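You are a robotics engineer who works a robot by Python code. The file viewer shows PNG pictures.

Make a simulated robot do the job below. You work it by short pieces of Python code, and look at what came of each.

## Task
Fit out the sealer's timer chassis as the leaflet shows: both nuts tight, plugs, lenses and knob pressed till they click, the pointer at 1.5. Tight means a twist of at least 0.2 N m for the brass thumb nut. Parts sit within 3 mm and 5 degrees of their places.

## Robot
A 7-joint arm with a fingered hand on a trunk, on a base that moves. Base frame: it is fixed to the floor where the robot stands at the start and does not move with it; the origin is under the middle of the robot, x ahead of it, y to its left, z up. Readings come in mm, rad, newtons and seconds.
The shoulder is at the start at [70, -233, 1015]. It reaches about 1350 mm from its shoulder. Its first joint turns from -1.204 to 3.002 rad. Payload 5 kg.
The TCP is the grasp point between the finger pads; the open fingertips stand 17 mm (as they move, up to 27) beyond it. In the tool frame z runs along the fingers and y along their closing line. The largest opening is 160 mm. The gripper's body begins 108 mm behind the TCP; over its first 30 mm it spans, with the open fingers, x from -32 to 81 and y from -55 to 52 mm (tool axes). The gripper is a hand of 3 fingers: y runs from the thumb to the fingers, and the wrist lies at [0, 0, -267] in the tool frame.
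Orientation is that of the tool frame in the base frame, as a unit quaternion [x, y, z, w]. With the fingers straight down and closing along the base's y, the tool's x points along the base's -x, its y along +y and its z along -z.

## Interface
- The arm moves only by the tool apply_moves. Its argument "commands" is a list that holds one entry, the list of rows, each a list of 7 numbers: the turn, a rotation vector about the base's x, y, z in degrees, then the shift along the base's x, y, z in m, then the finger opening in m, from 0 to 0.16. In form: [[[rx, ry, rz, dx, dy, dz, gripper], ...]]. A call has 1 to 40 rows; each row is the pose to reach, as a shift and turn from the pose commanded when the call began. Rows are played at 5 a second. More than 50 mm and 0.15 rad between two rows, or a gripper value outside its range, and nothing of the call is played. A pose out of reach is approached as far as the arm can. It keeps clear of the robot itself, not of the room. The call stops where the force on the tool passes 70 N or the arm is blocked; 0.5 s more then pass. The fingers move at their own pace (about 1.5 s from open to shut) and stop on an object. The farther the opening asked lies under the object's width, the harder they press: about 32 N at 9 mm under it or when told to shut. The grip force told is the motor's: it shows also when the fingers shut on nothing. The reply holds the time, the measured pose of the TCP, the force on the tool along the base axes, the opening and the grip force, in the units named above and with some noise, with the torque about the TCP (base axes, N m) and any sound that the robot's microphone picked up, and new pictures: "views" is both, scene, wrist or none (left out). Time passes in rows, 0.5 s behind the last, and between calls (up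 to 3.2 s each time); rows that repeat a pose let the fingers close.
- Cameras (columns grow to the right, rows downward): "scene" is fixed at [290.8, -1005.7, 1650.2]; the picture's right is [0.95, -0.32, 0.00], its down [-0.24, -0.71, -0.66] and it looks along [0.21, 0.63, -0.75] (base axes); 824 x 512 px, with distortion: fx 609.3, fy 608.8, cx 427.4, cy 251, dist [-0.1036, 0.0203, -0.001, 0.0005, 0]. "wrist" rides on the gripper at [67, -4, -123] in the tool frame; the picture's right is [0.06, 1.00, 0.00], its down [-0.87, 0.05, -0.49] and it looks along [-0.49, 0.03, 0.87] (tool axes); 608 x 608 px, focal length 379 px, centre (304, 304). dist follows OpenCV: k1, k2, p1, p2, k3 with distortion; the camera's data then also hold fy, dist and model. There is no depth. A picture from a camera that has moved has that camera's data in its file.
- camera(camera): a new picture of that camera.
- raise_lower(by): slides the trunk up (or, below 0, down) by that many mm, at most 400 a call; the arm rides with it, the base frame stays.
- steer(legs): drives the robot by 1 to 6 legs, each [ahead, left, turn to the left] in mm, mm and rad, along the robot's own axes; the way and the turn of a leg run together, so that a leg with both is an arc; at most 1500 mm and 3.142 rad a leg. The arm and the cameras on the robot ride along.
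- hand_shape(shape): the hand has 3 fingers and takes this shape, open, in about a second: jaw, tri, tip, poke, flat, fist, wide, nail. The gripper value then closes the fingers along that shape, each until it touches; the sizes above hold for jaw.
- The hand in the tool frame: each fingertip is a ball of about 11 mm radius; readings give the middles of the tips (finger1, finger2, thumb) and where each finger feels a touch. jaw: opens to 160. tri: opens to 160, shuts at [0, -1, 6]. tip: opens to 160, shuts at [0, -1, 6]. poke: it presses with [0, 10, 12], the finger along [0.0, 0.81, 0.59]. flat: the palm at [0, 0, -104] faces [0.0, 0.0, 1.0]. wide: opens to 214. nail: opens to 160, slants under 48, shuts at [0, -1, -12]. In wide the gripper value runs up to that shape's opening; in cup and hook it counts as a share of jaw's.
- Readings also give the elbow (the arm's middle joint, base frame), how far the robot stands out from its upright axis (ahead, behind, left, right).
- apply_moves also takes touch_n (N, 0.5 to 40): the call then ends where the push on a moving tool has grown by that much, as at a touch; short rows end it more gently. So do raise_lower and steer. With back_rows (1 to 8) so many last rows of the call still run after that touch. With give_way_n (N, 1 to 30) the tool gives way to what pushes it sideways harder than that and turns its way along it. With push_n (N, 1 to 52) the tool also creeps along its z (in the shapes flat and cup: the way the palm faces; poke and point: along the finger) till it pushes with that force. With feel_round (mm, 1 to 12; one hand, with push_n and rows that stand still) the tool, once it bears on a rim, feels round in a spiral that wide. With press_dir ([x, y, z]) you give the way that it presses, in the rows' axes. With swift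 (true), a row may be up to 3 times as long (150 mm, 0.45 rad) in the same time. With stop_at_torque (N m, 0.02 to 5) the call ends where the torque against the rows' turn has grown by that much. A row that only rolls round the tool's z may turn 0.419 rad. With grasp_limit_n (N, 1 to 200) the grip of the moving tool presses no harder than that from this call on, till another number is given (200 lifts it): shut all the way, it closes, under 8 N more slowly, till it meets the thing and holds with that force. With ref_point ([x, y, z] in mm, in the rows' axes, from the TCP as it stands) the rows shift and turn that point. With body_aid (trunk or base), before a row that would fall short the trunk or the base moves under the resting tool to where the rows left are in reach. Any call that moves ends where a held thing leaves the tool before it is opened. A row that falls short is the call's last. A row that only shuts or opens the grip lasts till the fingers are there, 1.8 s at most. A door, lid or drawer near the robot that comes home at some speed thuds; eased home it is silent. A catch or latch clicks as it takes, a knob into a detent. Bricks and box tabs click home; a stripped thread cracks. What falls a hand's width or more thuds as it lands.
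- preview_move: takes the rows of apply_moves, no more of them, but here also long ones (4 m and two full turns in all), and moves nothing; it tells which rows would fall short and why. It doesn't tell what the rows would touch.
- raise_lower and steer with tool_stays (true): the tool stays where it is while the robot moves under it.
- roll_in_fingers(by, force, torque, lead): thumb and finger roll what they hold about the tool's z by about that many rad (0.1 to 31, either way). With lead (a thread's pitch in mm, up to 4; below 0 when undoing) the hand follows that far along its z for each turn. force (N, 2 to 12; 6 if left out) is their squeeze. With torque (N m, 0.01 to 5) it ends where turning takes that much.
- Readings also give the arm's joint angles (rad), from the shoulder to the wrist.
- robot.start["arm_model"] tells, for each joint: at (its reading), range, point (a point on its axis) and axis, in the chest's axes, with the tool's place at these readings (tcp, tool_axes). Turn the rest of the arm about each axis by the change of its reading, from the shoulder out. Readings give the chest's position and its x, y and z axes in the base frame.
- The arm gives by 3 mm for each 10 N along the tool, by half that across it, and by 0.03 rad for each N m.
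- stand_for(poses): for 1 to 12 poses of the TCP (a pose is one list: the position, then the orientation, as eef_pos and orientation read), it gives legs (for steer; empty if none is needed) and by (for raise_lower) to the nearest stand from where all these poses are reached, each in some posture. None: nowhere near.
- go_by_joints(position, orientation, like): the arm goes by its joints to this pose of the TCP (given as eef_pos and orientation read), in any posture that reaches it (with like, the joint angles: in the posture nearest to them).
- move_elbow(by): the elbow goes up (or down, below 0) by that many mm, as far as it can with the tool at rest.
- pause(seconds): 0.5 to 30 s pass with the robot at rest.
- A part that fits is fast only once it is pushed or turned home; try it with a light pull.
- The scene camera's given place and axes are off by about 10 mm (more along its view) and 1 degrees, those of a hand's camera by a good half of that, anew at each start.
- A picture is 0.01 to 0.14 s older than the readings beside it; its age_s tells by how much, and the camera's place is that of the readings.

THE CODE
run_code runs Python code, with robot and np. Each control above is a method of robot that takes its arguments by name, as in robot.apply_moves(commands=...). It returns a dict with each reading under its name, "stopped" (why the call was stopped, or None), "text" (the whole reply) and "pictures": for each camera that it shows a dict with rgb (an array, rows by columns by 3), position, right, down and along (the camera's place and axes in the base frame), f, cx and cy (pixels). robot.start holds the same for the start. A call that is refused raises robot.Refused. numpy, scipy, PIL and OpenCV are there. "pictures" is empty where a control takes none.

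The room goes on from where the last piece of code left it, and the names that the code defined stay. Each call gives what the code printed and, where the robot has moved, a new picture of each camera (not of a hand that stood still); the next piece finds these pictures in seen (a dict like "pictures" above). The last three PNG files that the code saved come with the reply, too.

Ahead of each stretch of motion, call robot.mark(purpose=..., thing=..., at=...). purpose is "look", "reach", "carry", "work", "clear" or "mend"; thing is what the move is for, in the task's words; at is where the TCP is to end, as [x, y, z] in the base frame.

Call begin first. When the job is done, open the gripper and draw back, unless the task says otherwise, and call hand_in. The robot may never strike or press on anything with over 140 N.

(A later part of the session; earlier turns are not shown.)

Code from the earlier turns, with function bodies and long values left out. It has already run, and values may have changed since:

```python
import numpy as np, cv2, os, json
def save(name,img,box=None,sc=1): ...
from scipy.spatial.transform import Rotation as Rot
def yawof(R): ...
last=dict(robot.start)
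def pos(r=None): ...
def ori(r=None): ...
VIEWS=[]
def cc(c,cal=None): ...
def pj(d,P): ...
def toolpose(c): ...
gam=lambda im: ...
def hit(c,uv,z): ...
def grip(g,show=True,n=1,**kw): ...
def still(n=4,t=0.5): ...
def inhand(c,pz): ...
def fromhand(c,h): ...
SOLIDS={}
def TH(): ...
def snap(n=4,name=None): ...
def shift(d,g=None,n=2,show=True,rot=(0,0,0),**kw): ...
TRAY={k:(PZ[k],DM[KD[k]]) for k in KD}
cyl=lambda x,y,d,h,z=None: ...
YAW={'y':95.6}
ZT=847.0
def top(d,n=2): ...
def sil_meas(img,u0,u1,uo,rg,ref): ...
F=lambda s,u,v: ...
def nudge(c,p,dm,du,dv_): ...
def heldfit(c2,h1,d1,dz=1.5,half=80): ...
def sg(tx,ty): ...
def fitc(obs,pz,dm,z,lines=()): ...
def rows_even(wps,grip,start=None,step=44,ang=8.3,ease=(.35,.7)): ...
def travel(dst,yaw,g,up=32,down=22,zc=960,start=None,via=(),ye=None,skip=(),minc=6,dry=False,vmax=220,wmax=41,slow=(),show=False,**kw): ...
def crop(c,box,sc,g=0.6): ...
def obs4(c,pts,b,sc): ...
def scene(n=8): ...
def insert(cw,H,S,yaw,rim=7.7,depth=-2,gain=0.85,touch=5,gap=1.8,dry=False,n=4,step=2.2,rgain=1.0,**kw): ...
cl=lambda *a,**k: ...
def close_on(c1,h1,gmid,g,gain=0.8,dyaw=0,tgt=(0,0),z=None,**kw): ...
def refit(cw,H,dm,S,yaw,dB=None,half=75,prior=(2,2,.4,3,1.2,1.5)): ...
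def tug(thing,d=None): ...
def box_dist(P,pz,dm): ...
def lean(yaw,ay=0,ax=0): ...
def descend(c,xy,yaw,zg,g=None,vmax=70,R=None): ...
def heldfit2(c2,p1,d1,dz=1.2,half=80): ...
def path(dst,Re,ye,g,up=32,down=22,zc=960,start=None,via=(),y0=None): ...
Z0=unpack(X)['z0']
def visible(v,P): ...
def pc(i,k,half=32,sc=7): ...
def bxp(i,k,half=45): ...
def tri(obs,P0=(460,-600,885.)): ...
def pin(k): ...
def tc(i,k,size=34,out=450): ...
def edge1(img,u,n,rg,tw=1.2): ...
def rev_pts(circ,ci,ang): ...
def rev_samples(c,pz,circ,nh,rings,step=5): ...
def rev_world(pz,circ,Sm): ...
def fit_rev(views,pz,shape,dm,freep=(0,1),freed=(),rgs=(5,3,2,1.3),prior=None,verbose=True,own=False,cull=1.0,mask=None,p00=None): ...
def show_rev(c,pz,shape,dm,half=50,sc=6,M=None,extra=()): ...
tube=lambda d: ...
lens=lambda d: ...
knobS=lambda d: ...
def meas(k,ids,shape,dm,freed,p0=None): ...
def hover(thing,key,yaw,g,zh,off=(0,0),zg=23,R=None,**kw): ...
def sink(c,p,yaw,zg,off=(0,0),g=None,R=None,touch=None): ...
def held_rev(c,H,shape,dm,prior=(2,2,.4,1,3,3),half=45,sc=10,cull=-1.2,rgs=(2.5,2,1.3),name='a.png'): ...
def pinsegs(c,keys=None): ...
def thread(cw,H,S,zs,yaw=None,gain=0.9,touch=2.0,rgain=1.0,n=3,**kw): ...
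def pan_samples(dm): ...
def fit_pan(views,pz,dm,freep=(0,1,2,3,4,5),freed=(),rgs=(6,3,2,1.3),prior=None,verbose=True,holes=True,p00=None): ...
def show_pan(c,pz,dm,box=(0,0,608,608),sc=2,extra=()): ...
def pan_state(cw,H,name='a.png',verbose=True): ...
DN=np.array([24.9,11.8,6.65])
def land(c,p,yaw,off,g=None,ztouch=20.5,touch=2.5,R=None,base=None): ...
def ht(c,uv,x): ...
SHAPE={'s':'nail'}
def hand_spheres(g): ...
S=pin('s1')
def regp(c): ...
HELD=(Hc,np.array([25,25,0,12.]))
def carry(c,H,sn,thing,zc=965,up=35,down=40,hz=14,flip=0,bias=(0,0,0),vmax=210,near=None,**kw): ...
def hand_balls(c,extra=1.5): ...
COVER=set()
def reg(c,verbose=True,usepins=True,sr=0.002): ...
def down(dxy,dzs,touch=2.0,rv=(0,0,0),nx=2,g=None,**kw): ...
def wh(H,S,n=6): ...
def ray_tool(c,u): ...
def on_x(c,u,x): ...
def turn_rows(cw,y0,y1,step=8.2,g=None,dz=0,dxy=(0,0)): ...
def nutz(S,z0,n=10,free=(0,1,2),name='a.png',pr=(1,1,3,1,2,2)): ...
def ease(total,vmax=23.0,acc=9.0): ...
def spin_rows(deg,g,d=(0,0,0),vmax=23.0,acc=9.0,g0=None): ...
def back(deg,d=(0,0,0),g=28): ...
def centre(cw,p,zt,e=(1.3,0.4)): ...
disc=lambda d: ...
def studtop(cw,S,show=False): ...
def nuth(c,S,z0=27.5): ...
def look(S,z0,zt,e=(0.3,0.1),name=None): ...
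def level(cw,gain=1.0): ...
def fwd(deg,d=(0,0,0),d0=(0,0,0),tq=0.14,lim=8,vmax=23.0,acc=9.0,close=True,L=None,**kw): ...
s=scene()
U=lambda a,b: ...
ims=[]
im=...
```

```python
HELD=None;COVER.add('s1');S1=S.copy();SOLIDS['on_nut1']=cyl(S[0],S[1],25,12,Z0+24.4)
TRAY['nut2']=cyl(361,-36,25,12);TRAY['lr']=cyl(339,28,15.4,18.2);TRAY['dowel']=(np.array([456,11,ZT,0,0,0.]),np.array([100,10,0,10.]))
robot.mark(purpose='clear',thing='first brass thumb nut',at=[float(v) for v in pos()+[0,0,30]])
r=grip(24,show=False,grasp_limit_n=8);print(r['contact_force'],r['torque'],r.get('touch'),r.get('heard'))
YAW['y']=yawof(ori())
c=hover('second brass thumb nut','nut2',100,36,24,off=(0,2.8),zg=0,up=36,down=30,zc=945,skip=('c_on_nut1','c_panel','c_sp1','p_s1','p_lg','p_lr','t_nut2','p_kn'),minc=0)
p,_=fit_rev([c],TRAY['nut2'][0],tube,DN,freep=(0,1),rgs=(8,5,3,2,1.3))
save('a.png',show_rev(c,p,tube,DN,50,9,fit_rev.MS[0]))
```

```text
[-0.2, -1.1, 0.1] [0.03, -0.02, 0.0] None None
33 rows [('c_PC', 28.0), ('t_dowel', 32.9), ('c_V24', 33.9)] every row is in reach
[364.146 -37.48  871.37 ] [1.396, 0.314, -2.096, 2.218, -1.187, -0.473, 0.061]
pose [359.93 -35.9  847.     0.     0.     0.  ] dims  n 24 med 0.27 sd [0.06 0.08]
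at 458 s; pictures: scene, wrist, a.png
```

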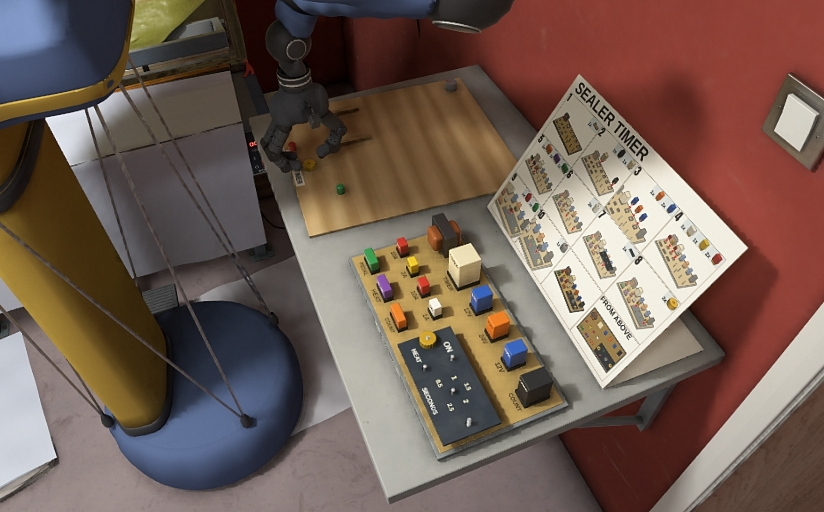

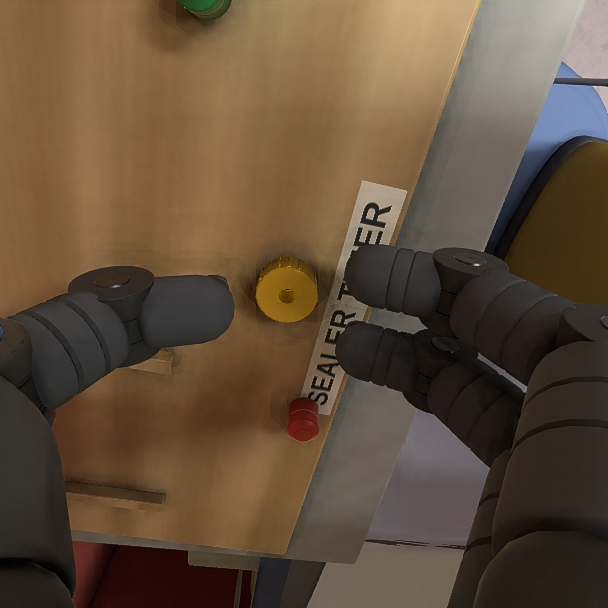

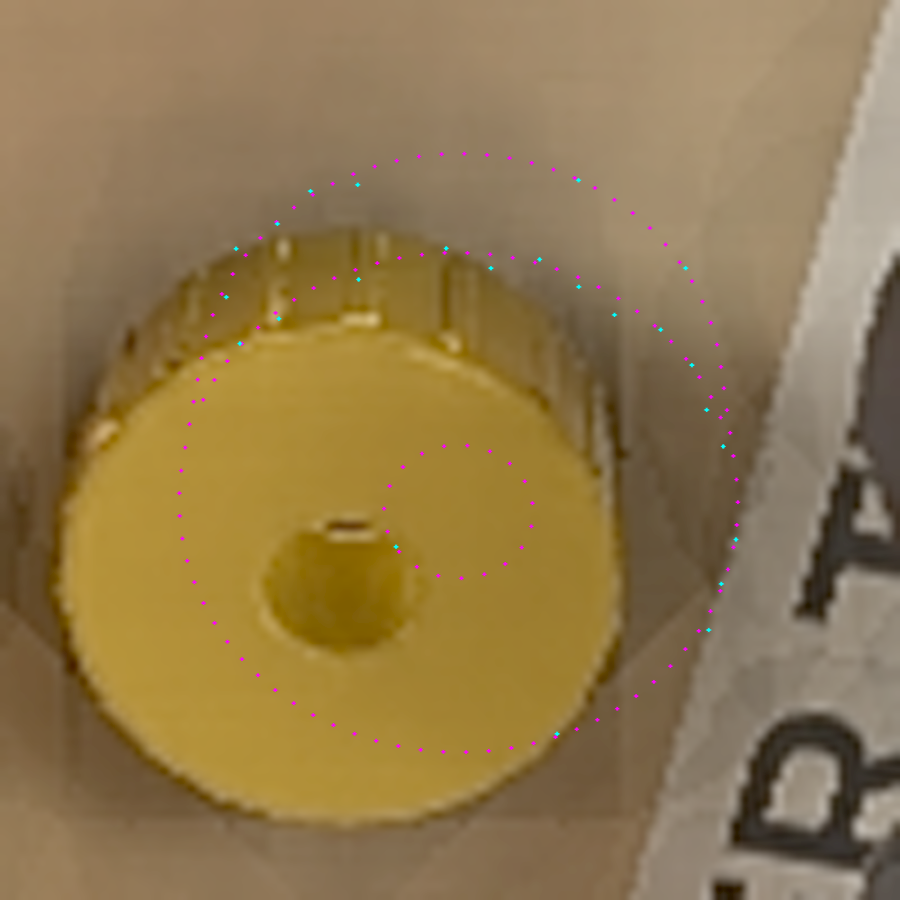

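```python
P=hit(c,(287,296),ZT+11.8);p,_=fit_rev([c],np.r_[P[:2],ZT,0,0,0],tube,DN,freep=(0,1),rgs=(3,2,1.3))
a=show_rev(c,p,tube,DN,50,9,fit_rev.MS[0]);TRAY['nut2']=cyl(p[0],p[1],25,12)
DL=[15.4,15.4,18.2,7.8]
P=hit(c,(302.5,431),ZT+18.2);pl,_=fit_rev([c],np.r_[P[:2],ZT,0,0,0],lens,DL,freep=(0,1),rgs=(3,2,1.3))
b=show_rev(c,pl,lens,DL,30,15,fit_rev.MS[0]);TRAY['lr']=cyl(pl[0],pl[1],15.4,18.2)
save('a.png',np.hstack([a,b]));print(hit(c,(174,372),ZT+8),hit(c,(174,352),ZT+0),inhand(c,p)[0])
```

```text
pose [364.33 -31.07 847.     0.     0.     0.  ] dims  n 64 med 0.18 sd [0.03 0.03] 
pose [341.82  38.98 847.     0.     0.     0.  ] dims  n 32 med 0.27 sd [0.05 0.08] 
[407.628  22.28  855.   ] [410.267  17.052 847.   ] [-6.225 -1.37  24.381]
at 458 s; pictures: a.png
```

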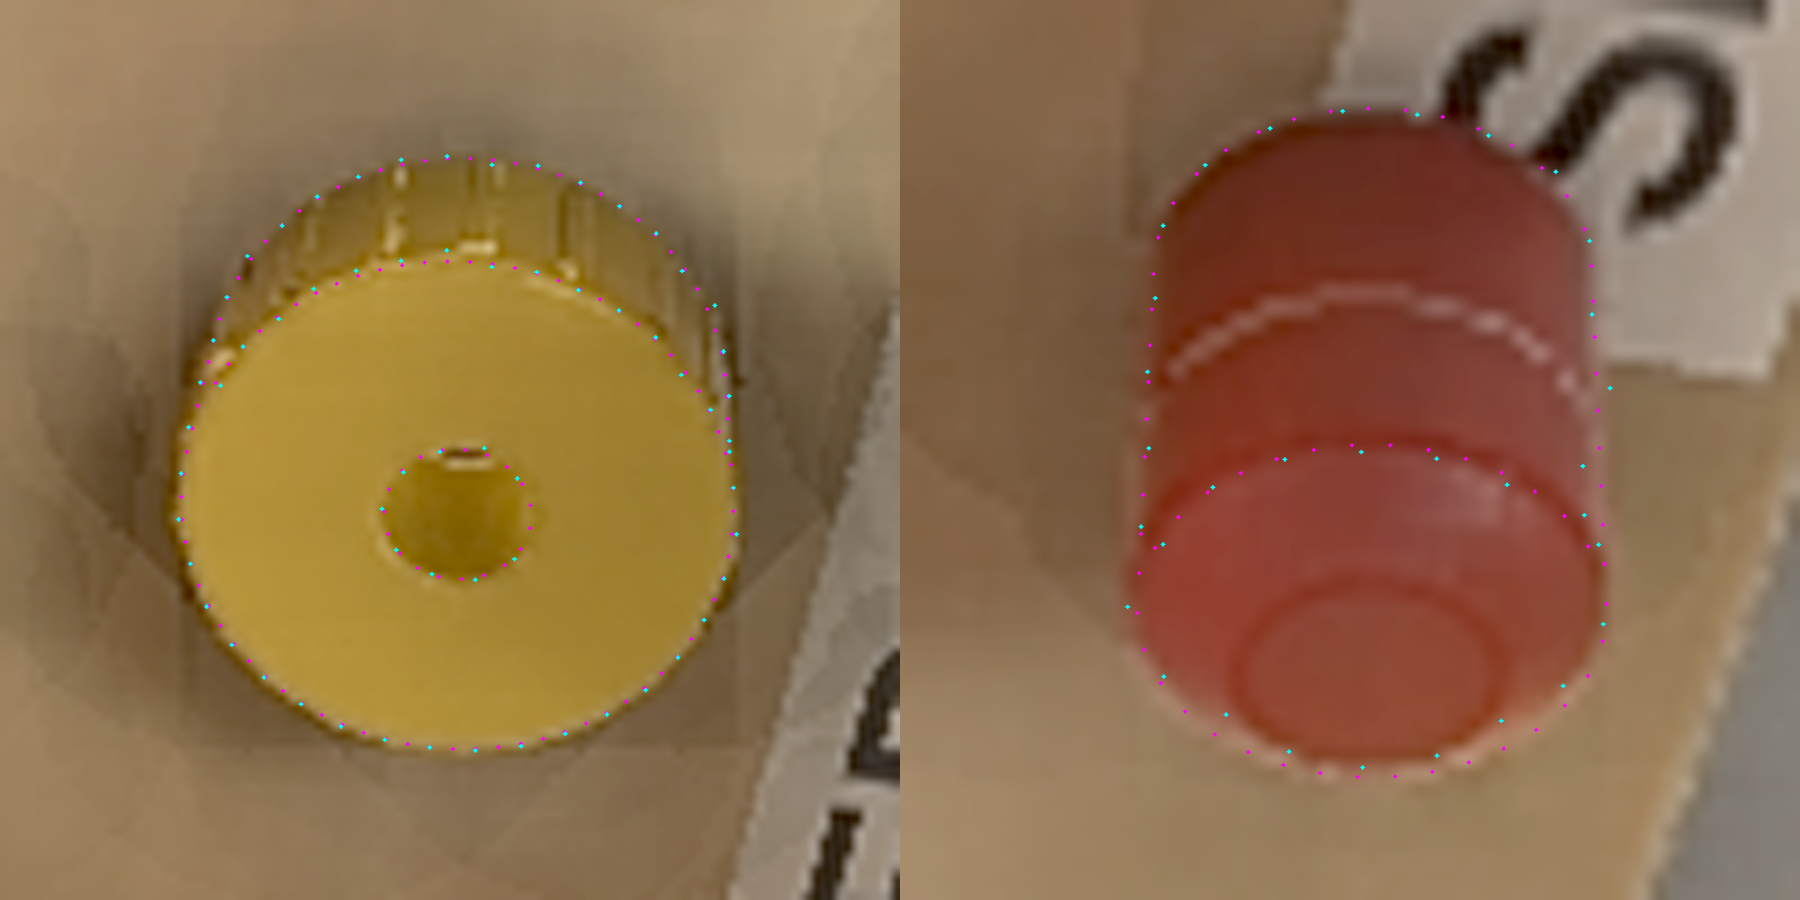

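```python
TRAY['dowel']=(np.array([458,20,ZT,0,0,0.]),np.array([100,10,0,10.]))
robot.mark(purpose='reach',thing='second brass thumb nut',at=[float(p[0]+2),float(p[1]),float(ZT)])
c=land(c,p,100,(0.7,2.0),ztouch=0.5)
p2,_=fit_rev([c],p,tube,DN,freep=(0,1,2),rgs=(4,3,2,1.3),prior=[2,2,1,1,1,1]);print(inhand(c,p2)[0],toolpose(c)[0],last['touch'] if 'touch' in last else None)
save('a.png',show_rev(c,p2,tube,DN,60,8,fit_rev.MS[0]))
```

```text
land: 9 [-0.7, -0.6, 1.4] [[17.6, 22.7, -1.1], [-12.4, 21.4, -1.1], None] stopped in row 8:  [[14.7, 27.6, -12.4], [-14.8, 28.0, -12.1], [-0.2, -30.2, -13.1]]
pose [364.49 -33.03 846.96   0.     0.     0.  ] dims  n 76 med 0.18 sd [0.03 0.08 0.14] 
[ 0.604  2.893 -0.54 ] [367.235 -31.922 846.424] [[17.6, 22.7, -1.1], [-12.4, 21.4, -1.1], None]
at 460 s; pictures: scene, wrist, a.png
```

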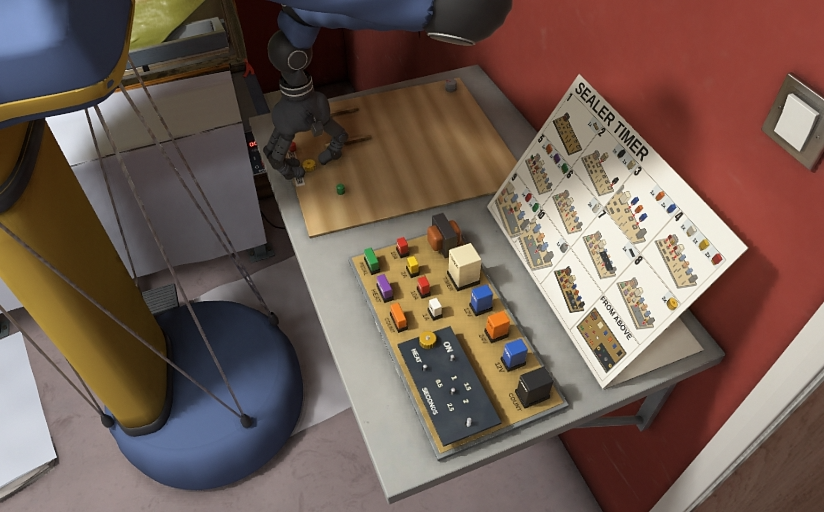

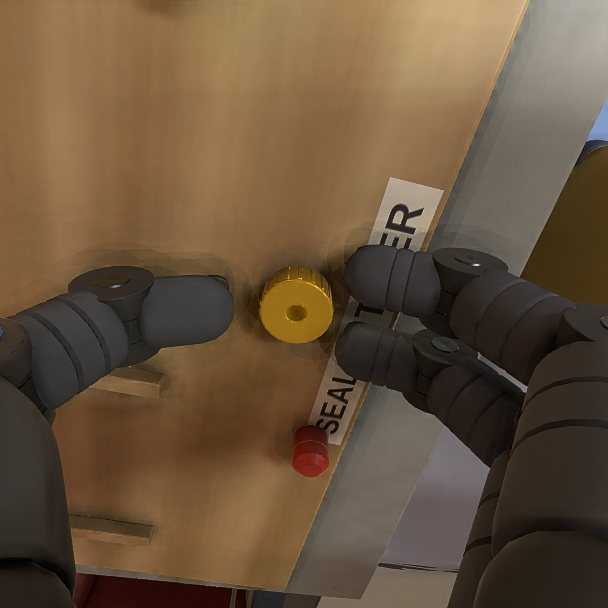

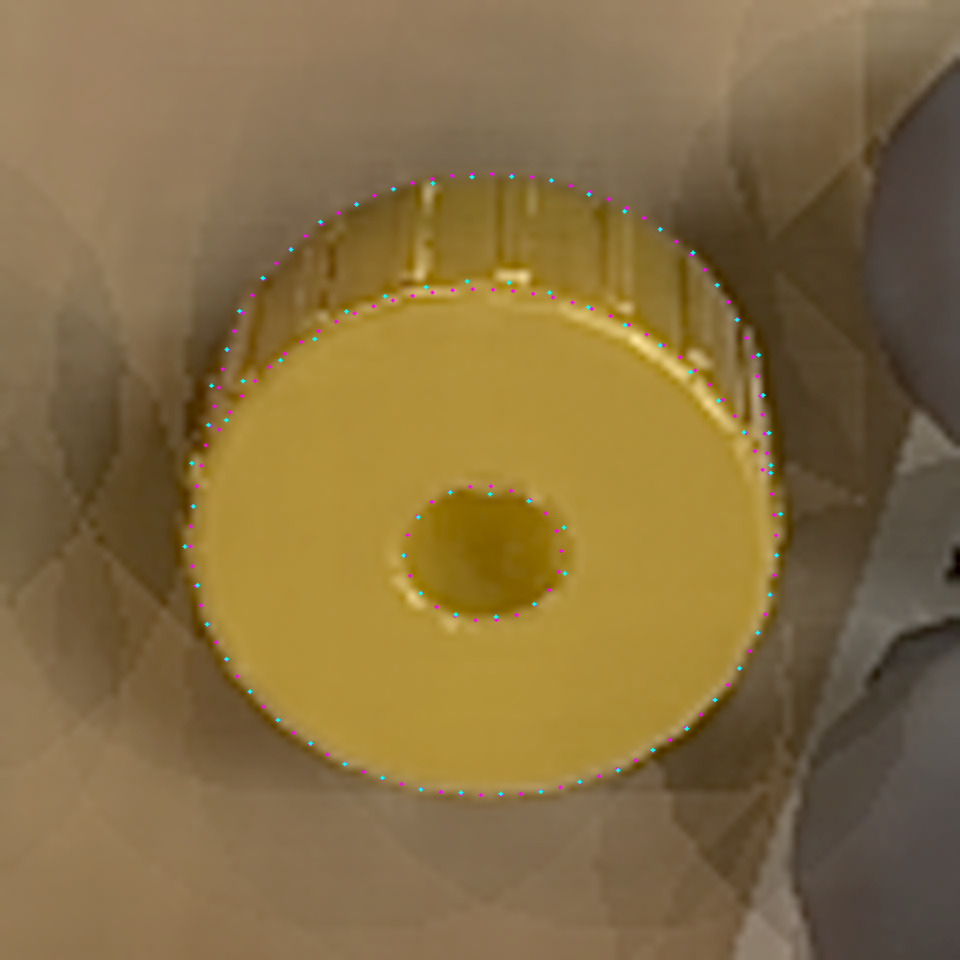

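```python
r=grip(0,show=False,grasp_limit_n=8,push_n=2.0);print(r['contact_force'],r['grip_width'],r['grip_force'],r.get('touch'),r['stopped'],r['fingertips'])
if r['grip_force']>5 and r.get('touch') and all(t is not None for t in r['touch']):
    robot.mark(purpose='carry',thing='second brass thumb nut',at=[float(v) for v in pin('s2')+[0,0,28]])
    r=shift([0,0,24],n=3,show=False);print(r['contact_force'],r['grip_width'],r['grip_force'],r.get('touch'),r['stopped'],r['fingertips'])
    c=snap(10);H0=(np.array([0.8,0.8,-1.4]),Rot.from_euler('x',180,degrees=True))
    H,ph=held_rev(c,H0,tube,DN,prior=(2,2,.6,1,3,3),half=48,sc=10)
```

```text
[-0.8, -0.6, 3.4] 12.9 8.0 [[9.1, 9.4, -6.0], [-8.5, 8.8, -5.7], [1.4, -9.8, -13.1]] None [[15.6, 15.3, -12.6], [-15.0, 16.1, -12.7], [-0.1, -20.2, -13.8]]
[0.2, 0.6, -1.4] 12.8 8.1 [[9.2, 9.4, -6.2], [-8.7, 9.2, -8.5], [1.8, -9.9, -12.6]] None [[15.6, 15.3, -12.6], [-15.0, 16.1, -12.7], [-0.1, -20.2, -13.8]]
pose [364.33 -33.3  871.48 -79.82   2.72  -1.43] dims  n 44 med 0.25 sd [0.09 0.18 0.26 0.54 0.34] 
in hand foot [ 0.86  0.94 -1.89] top [  0.57   1.48 -13.68] tilt [ 2.7 -1.4]
at 464 s; pictures: scene, wrist, a.png
```

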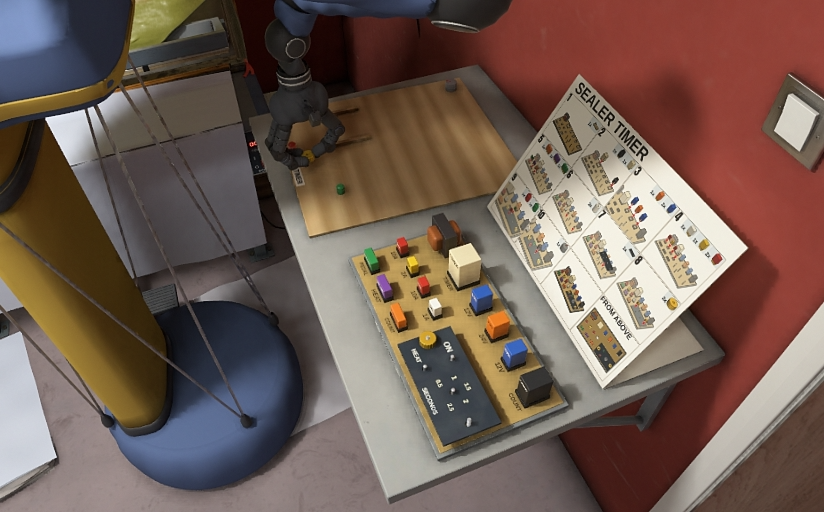

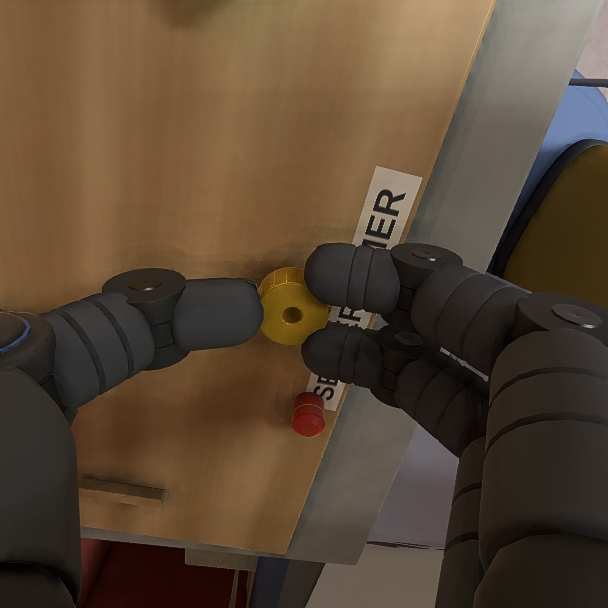

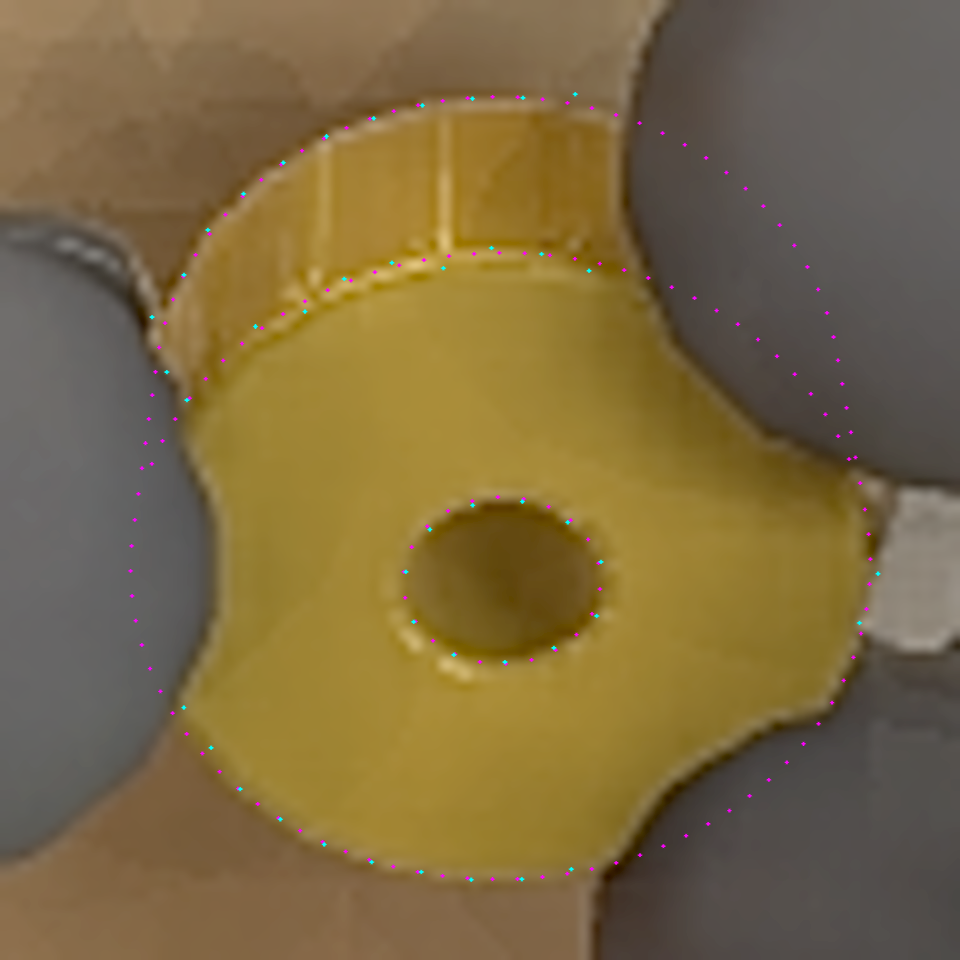

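```python
S=pin('s2');H=(H[0],Rot.from_rotvec((H[1]*H0[1].inv()).as_rotvec()*0.75)*H0[1])
HELD=(H,np.array([25,25,0,12.]));TRAY.pop('nut2',None)
ph=fromhand(c,H);flip=ph[3]+(150-yawof(toolpose(c)[1]))-TH();print(flip,ph)
r=carry(c,H,S,'second brass thumb nut',zc=935,up=14,down=18,hz=47,flip=flip,slow=(4,3,2),minc=3,skip=('c_panel','p_s2','t_lr','t_dowel','p_kn'),near=150)
c=still(8);cw=reg(c);ph=fromhand(cw,H);print(ph[:3]-S,ph[3:],last['joint angles'],last['grip_force'])
save('a.png',cv2.resize(gam(c['rgb']),None,fx=1.6,fy=1.6,interpolation=cv2.INTER_CUBIC))
H2,ph2=held_rev(cw,H,tube,DN,prior=(2,2,.4,1,3,3),half=48,sc=10,name='b.png');print(ph2[:3]-S)
```

```text
-34.10811627945612 [364.332 -33.305 871.48  -79.81    2.071  -1.078]
22 rows [('c_sp2', 25.5), ('p_s1', 42.7), ('c_on_nut1', 46.1)] every row is in reach
reg n 58 pins 11 dv [ 0.01 -0.03  0.64  2.01 -1.39 -1.13] sd [0.05 0.05 0.18] med 0.13
[ 1.976  0.804 46.41 ] [-29.599   0.055  -0.133] [1.635, 1.356, -2.173, 1.803, -1.077, -0.12, -2.253] 7.7
pose [ 462.53 -671.11  898.04  -29.6    -0.8    -3.77] dims  n 45 med 0.2 sd [0.12 0.13 0.23 0.44 0.26] 
in hand foot [ 0.97  0.78 -0.81] top [  0.01   1.01 -12.57] tilt [-0.8 -3.8]
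[ 2.119  0.86  45.322]
at 470 s; pictures: scene, wrist, a.png, b.png
```

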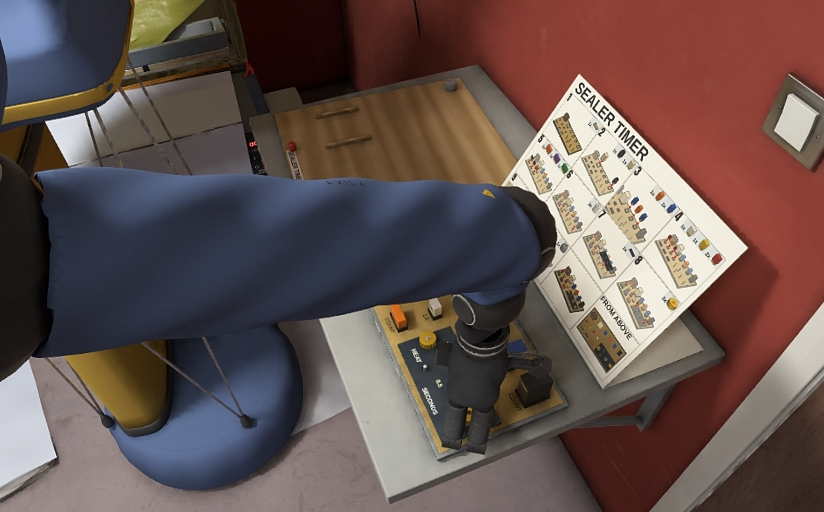

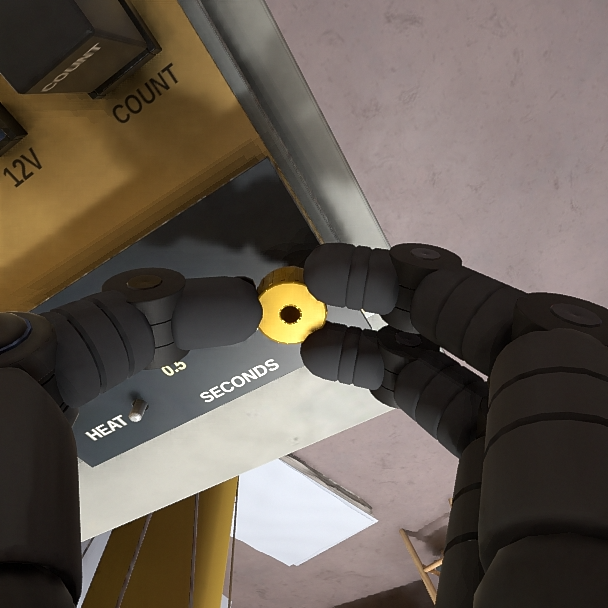

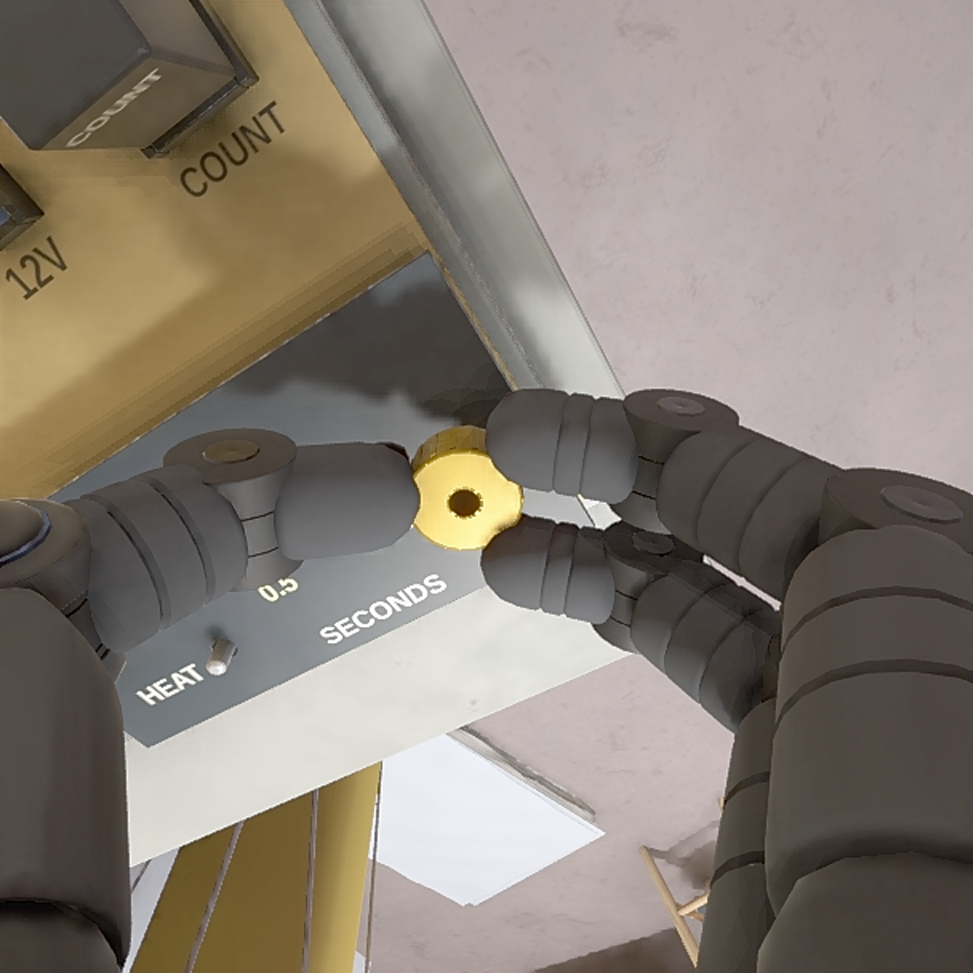

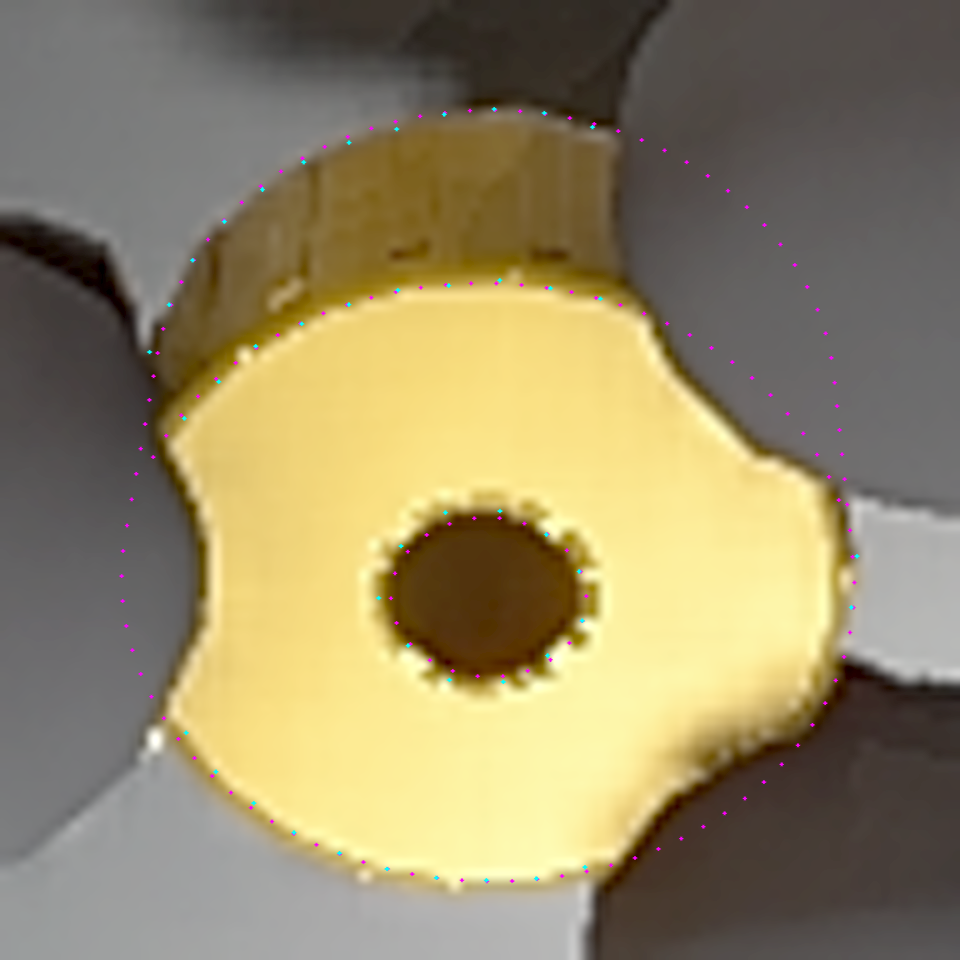

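```python
r=down((-1.9,-0.8),[1,2.2,3.4,4.6,6,7.5,9.5,12,14.5,16.5,18,19.5,21],touch=2.0,nx=3)
cw,ph=wh(H,S)
save('a.png',show_rev(cw,ph,tube,DN,60,8))
```

```text
down: [-0.3, 0.5, 0.4] [0.01, 0.0, -0.02] None stopped in row 6: the force on the tool changed by as much as was asked; the commanded pose now lies on the row's line, as far along as the tool got 12.8 8.1 [460.1, -669.7, 892.7]
   off [-0.25 -0.32 41.38] tilt [ 0.1 -0.2] | cam [ 459.82 -671.09  892.19] rd [ 460.1 -669.7  892.7] tool tilt [-1.7 -1.2]
at 472 s; pictures: scene, wrist, a.png
```

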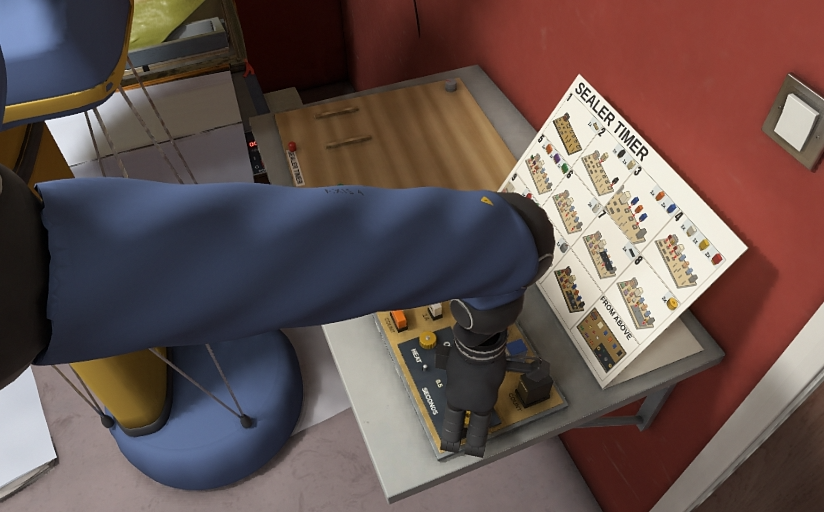

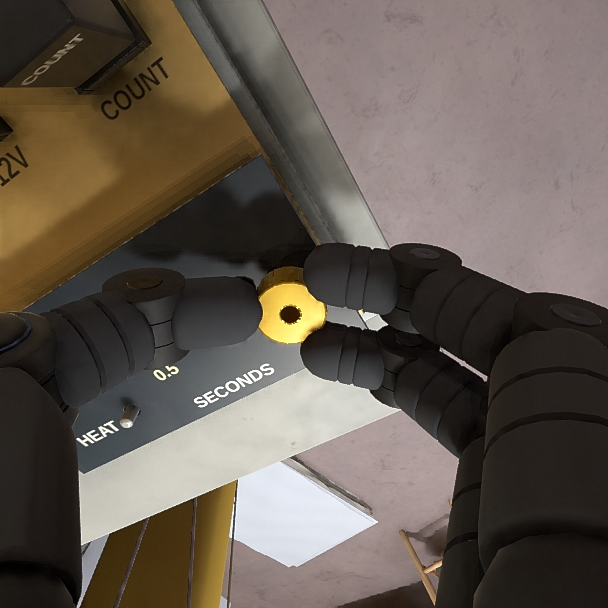

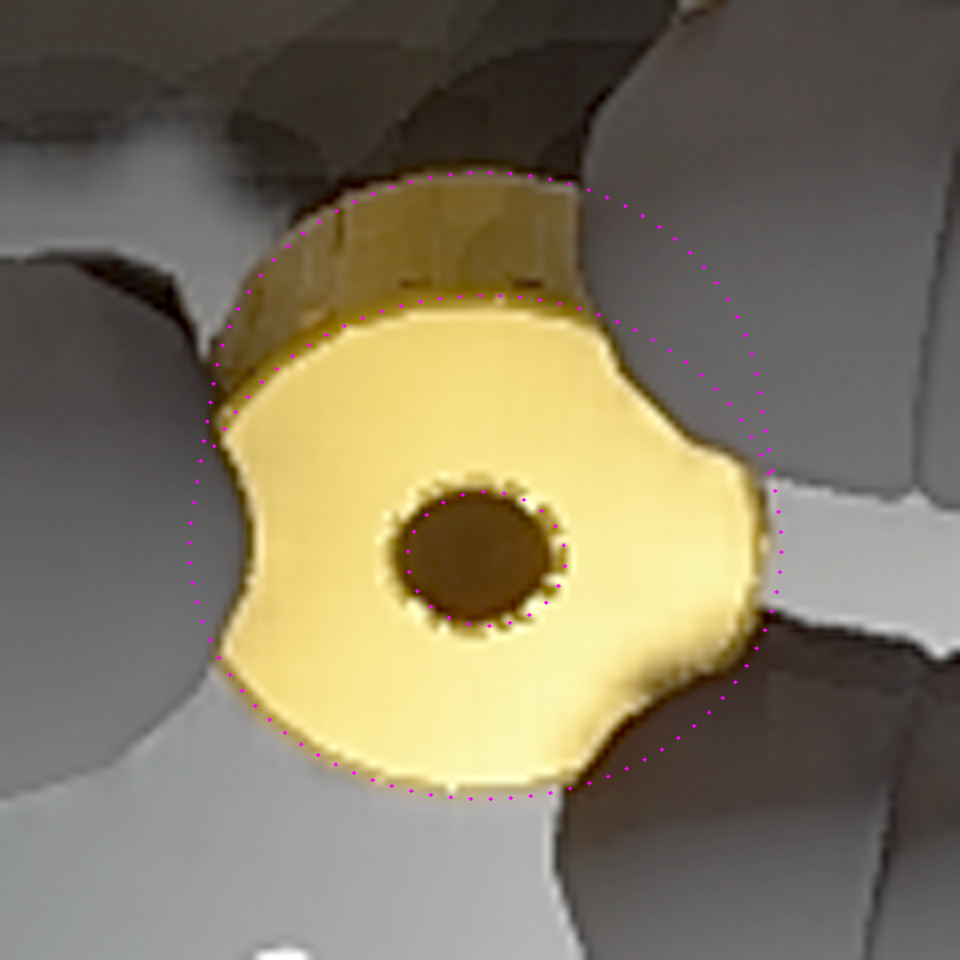

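```python
r=down((0.85,0.05),[0,0.2,0.6,1.4,2.6,4.2,6.2,8.2,10,11.5,13,14.5],touch=2.5,nx=2)
cw,ph=wh(H,S)
save('a.png',show_rev(cw,ph,tube,DN,60,8))
```

```text
down: [0.5, -0.5, -0.7] [0.01, 0.03, 0.02] None stopped in row 6: the force on the tool changed by as much as was asked; the commanded pose now lies on the row's line, as far along as the tool got 12.4 6.3 [460.3, -670.5, 891.1]
   off [ 1.67 -0.24 38.64] tilt [ 0.  -0.1] | cam [ 461.74 -671.    889.45] rd [ 460.3 -670.5  891.1] tool tilt [-1.8 -1.2]
at 474 s; pictures: scene, wrist, a.png
```

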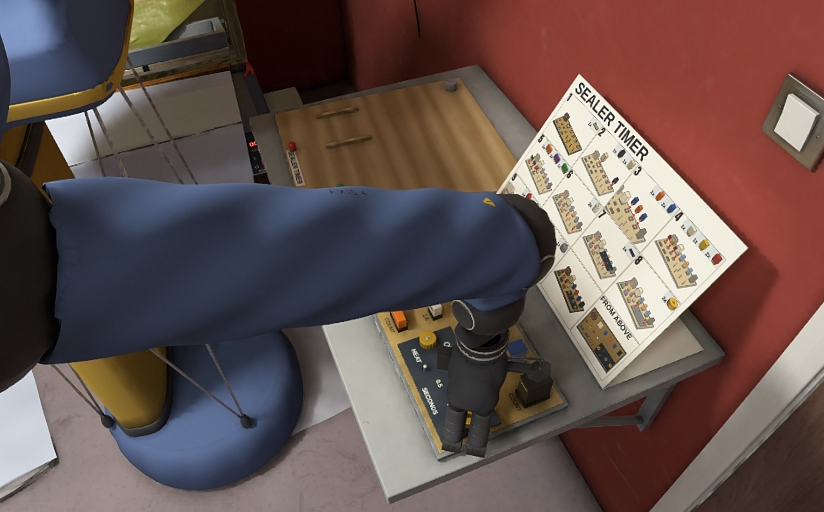

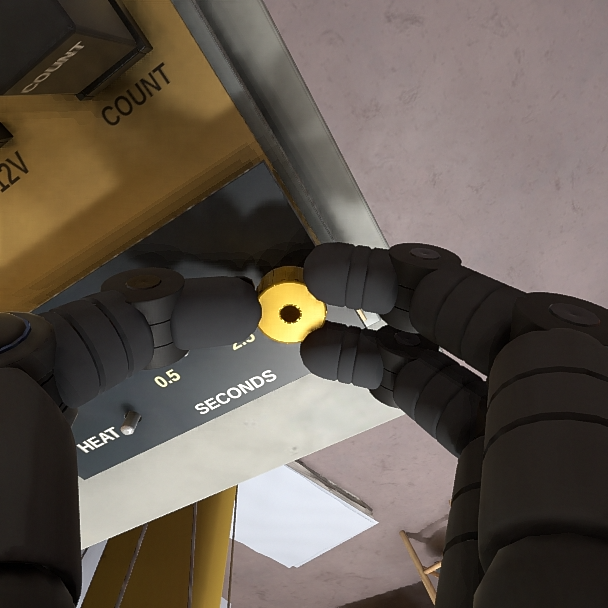

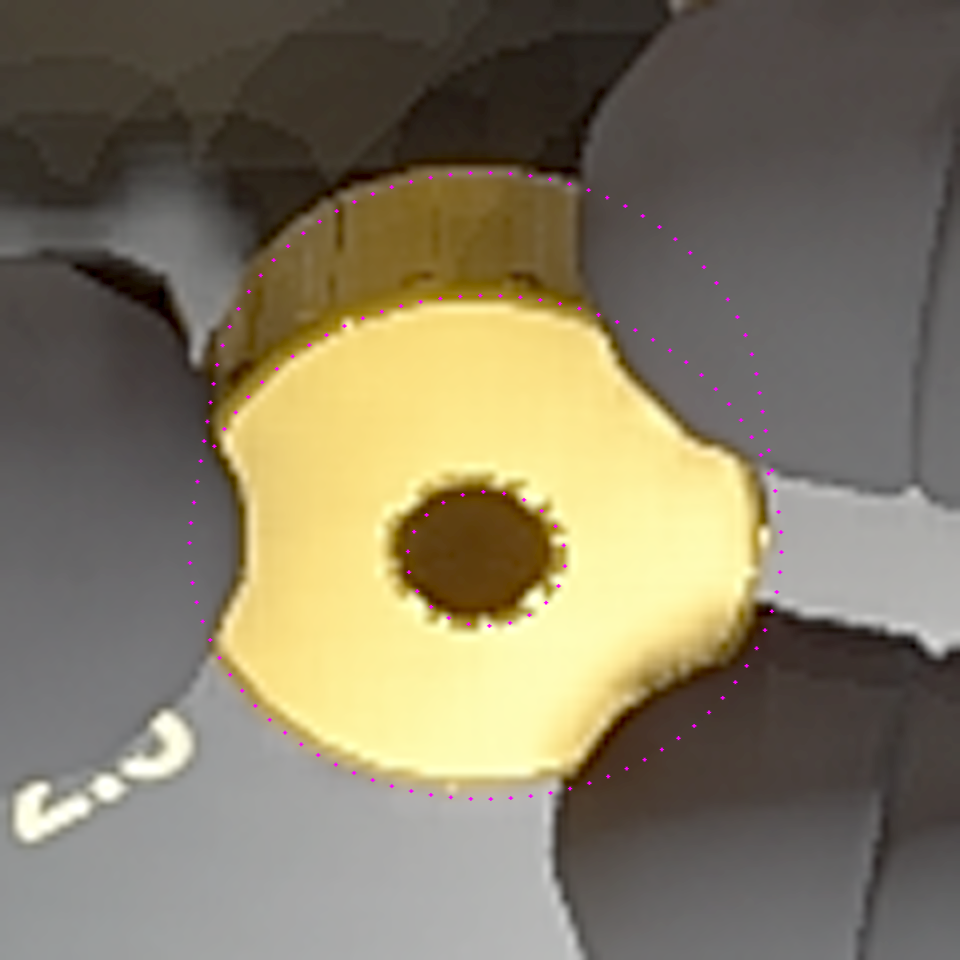

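```python
r=down((0.3,0.0),[1,2.5,4.3,6.1,7.9,9.4,10.7,12],touch=3.5,nx=2)
cw,ph=wh(H,S)
save('a.png',show_rev(cw,ph,tube,DN,60,8))
```

```text
down: [1.5, -2.3, 0.8] [-0.01, 0.05, 0.0] None stopped in row 8: the force on the tool changed by as much as was asked; the commanded pose now lies on the row's line, as far along as the tool got 12.4 7.8 [460.5, -670.8, 881.5]
   off [ 1.5  -0.75 30.03] tilt [ 0.1 -0.1] | cam [ 461.57 -671.51  880.84] rd [ 460.5 -670.8  881.5] tool tilt [-1.7 -1.2]
at 476 s; pictures: scene, wrist, a.png
```

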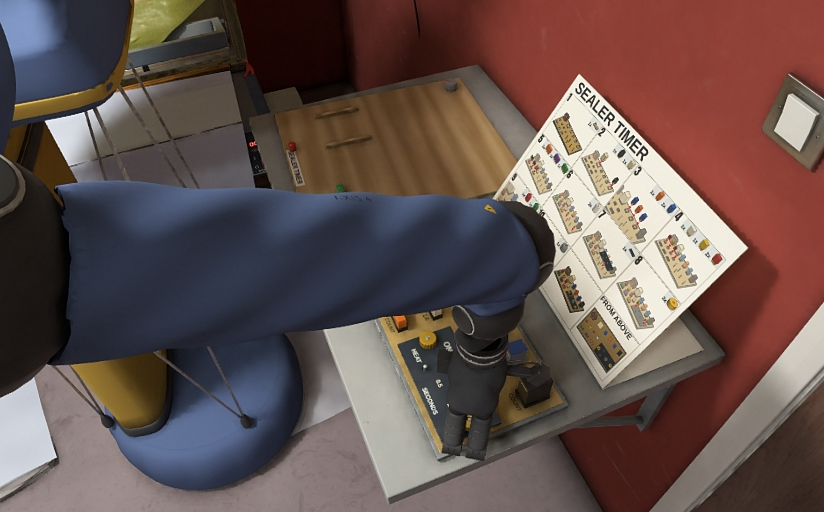

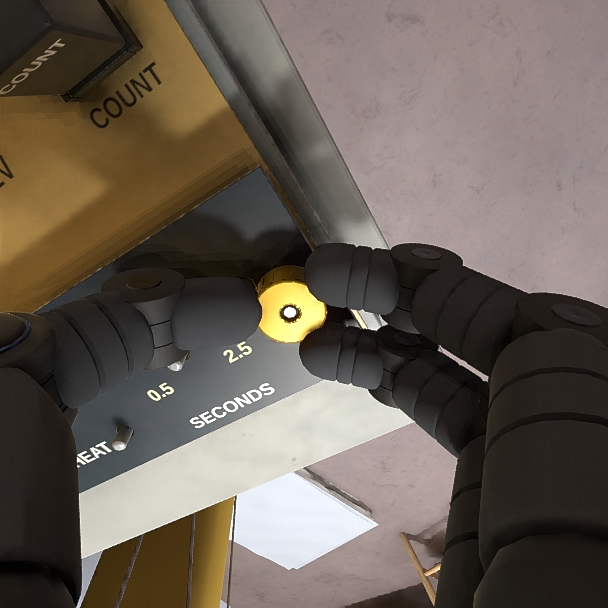

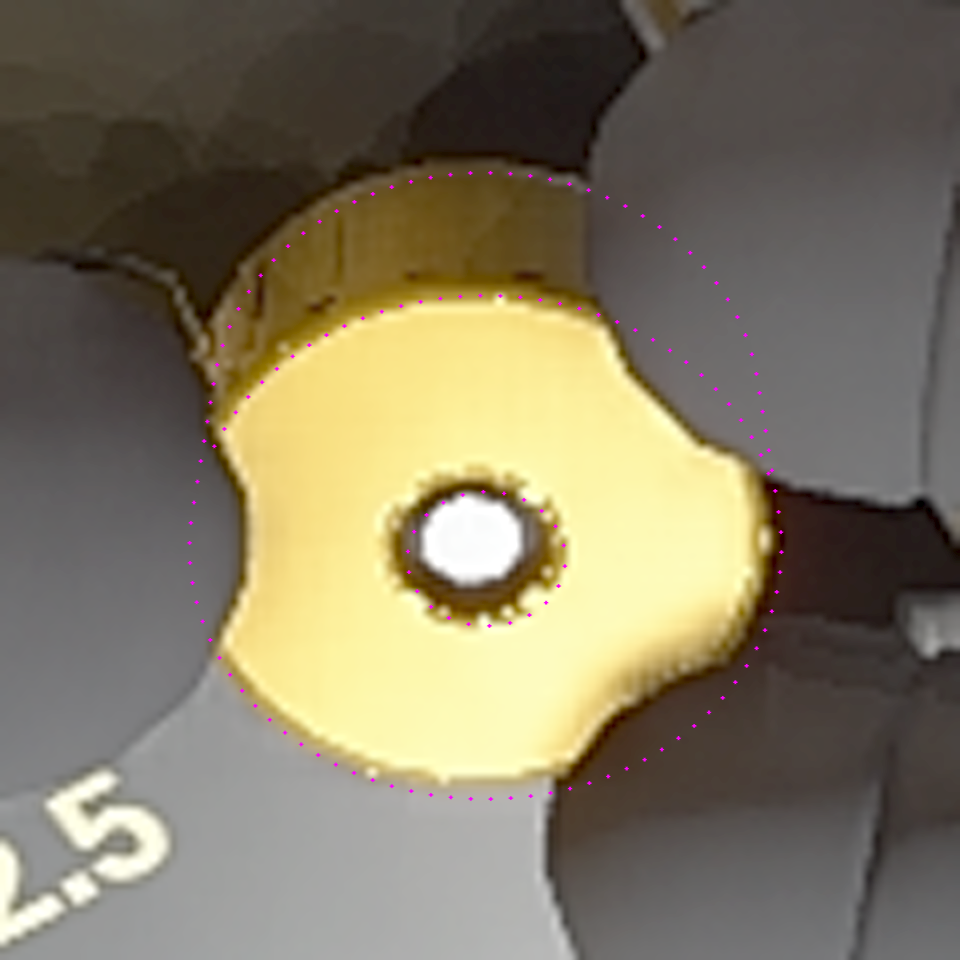

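```python
robot.mark(purpose='work',thing='screw the second brass thumb nut down',at=[float(v) for v in pos()-[0,0,2]])
print(last['joint angles'],last.get("joints allow a turn about the tool's z of"))
r=fwd(268,d0=(0.3,-0.5,0),L=level(cw,0.95),vmax=18,acc=6,tq=0.15,close=False,push_n=2.0)
cw,zn,d=look(S,28,27.2,name='b.png')
```

```text
[1.559, 1.349, -2.119, 1.782, -1.058, -0.131, -2.265] [5.236, -0.698]
fwd: turned 268.0 yaw -118.2 F [-1.5, -1.0, 1.9] T [-0.04, -0.05, 0.01] grip 13.2 8.4 [[9.4, 7.7, -5.2], [-9.6, 8.0, -4.8], [1.2, -11.1, -12.6]] None None j7 2.356 480.3
   nut foot 28.13 [24.8 11.8  6.7] stud [ 1.5 -0.1] in tool [0.1 0.2] tool z 27.4 tilt [-0.1  0. ] -> [ 0.  -0.2 -0.2]
at 480 s; pictures: scene, wrist, b.png
```

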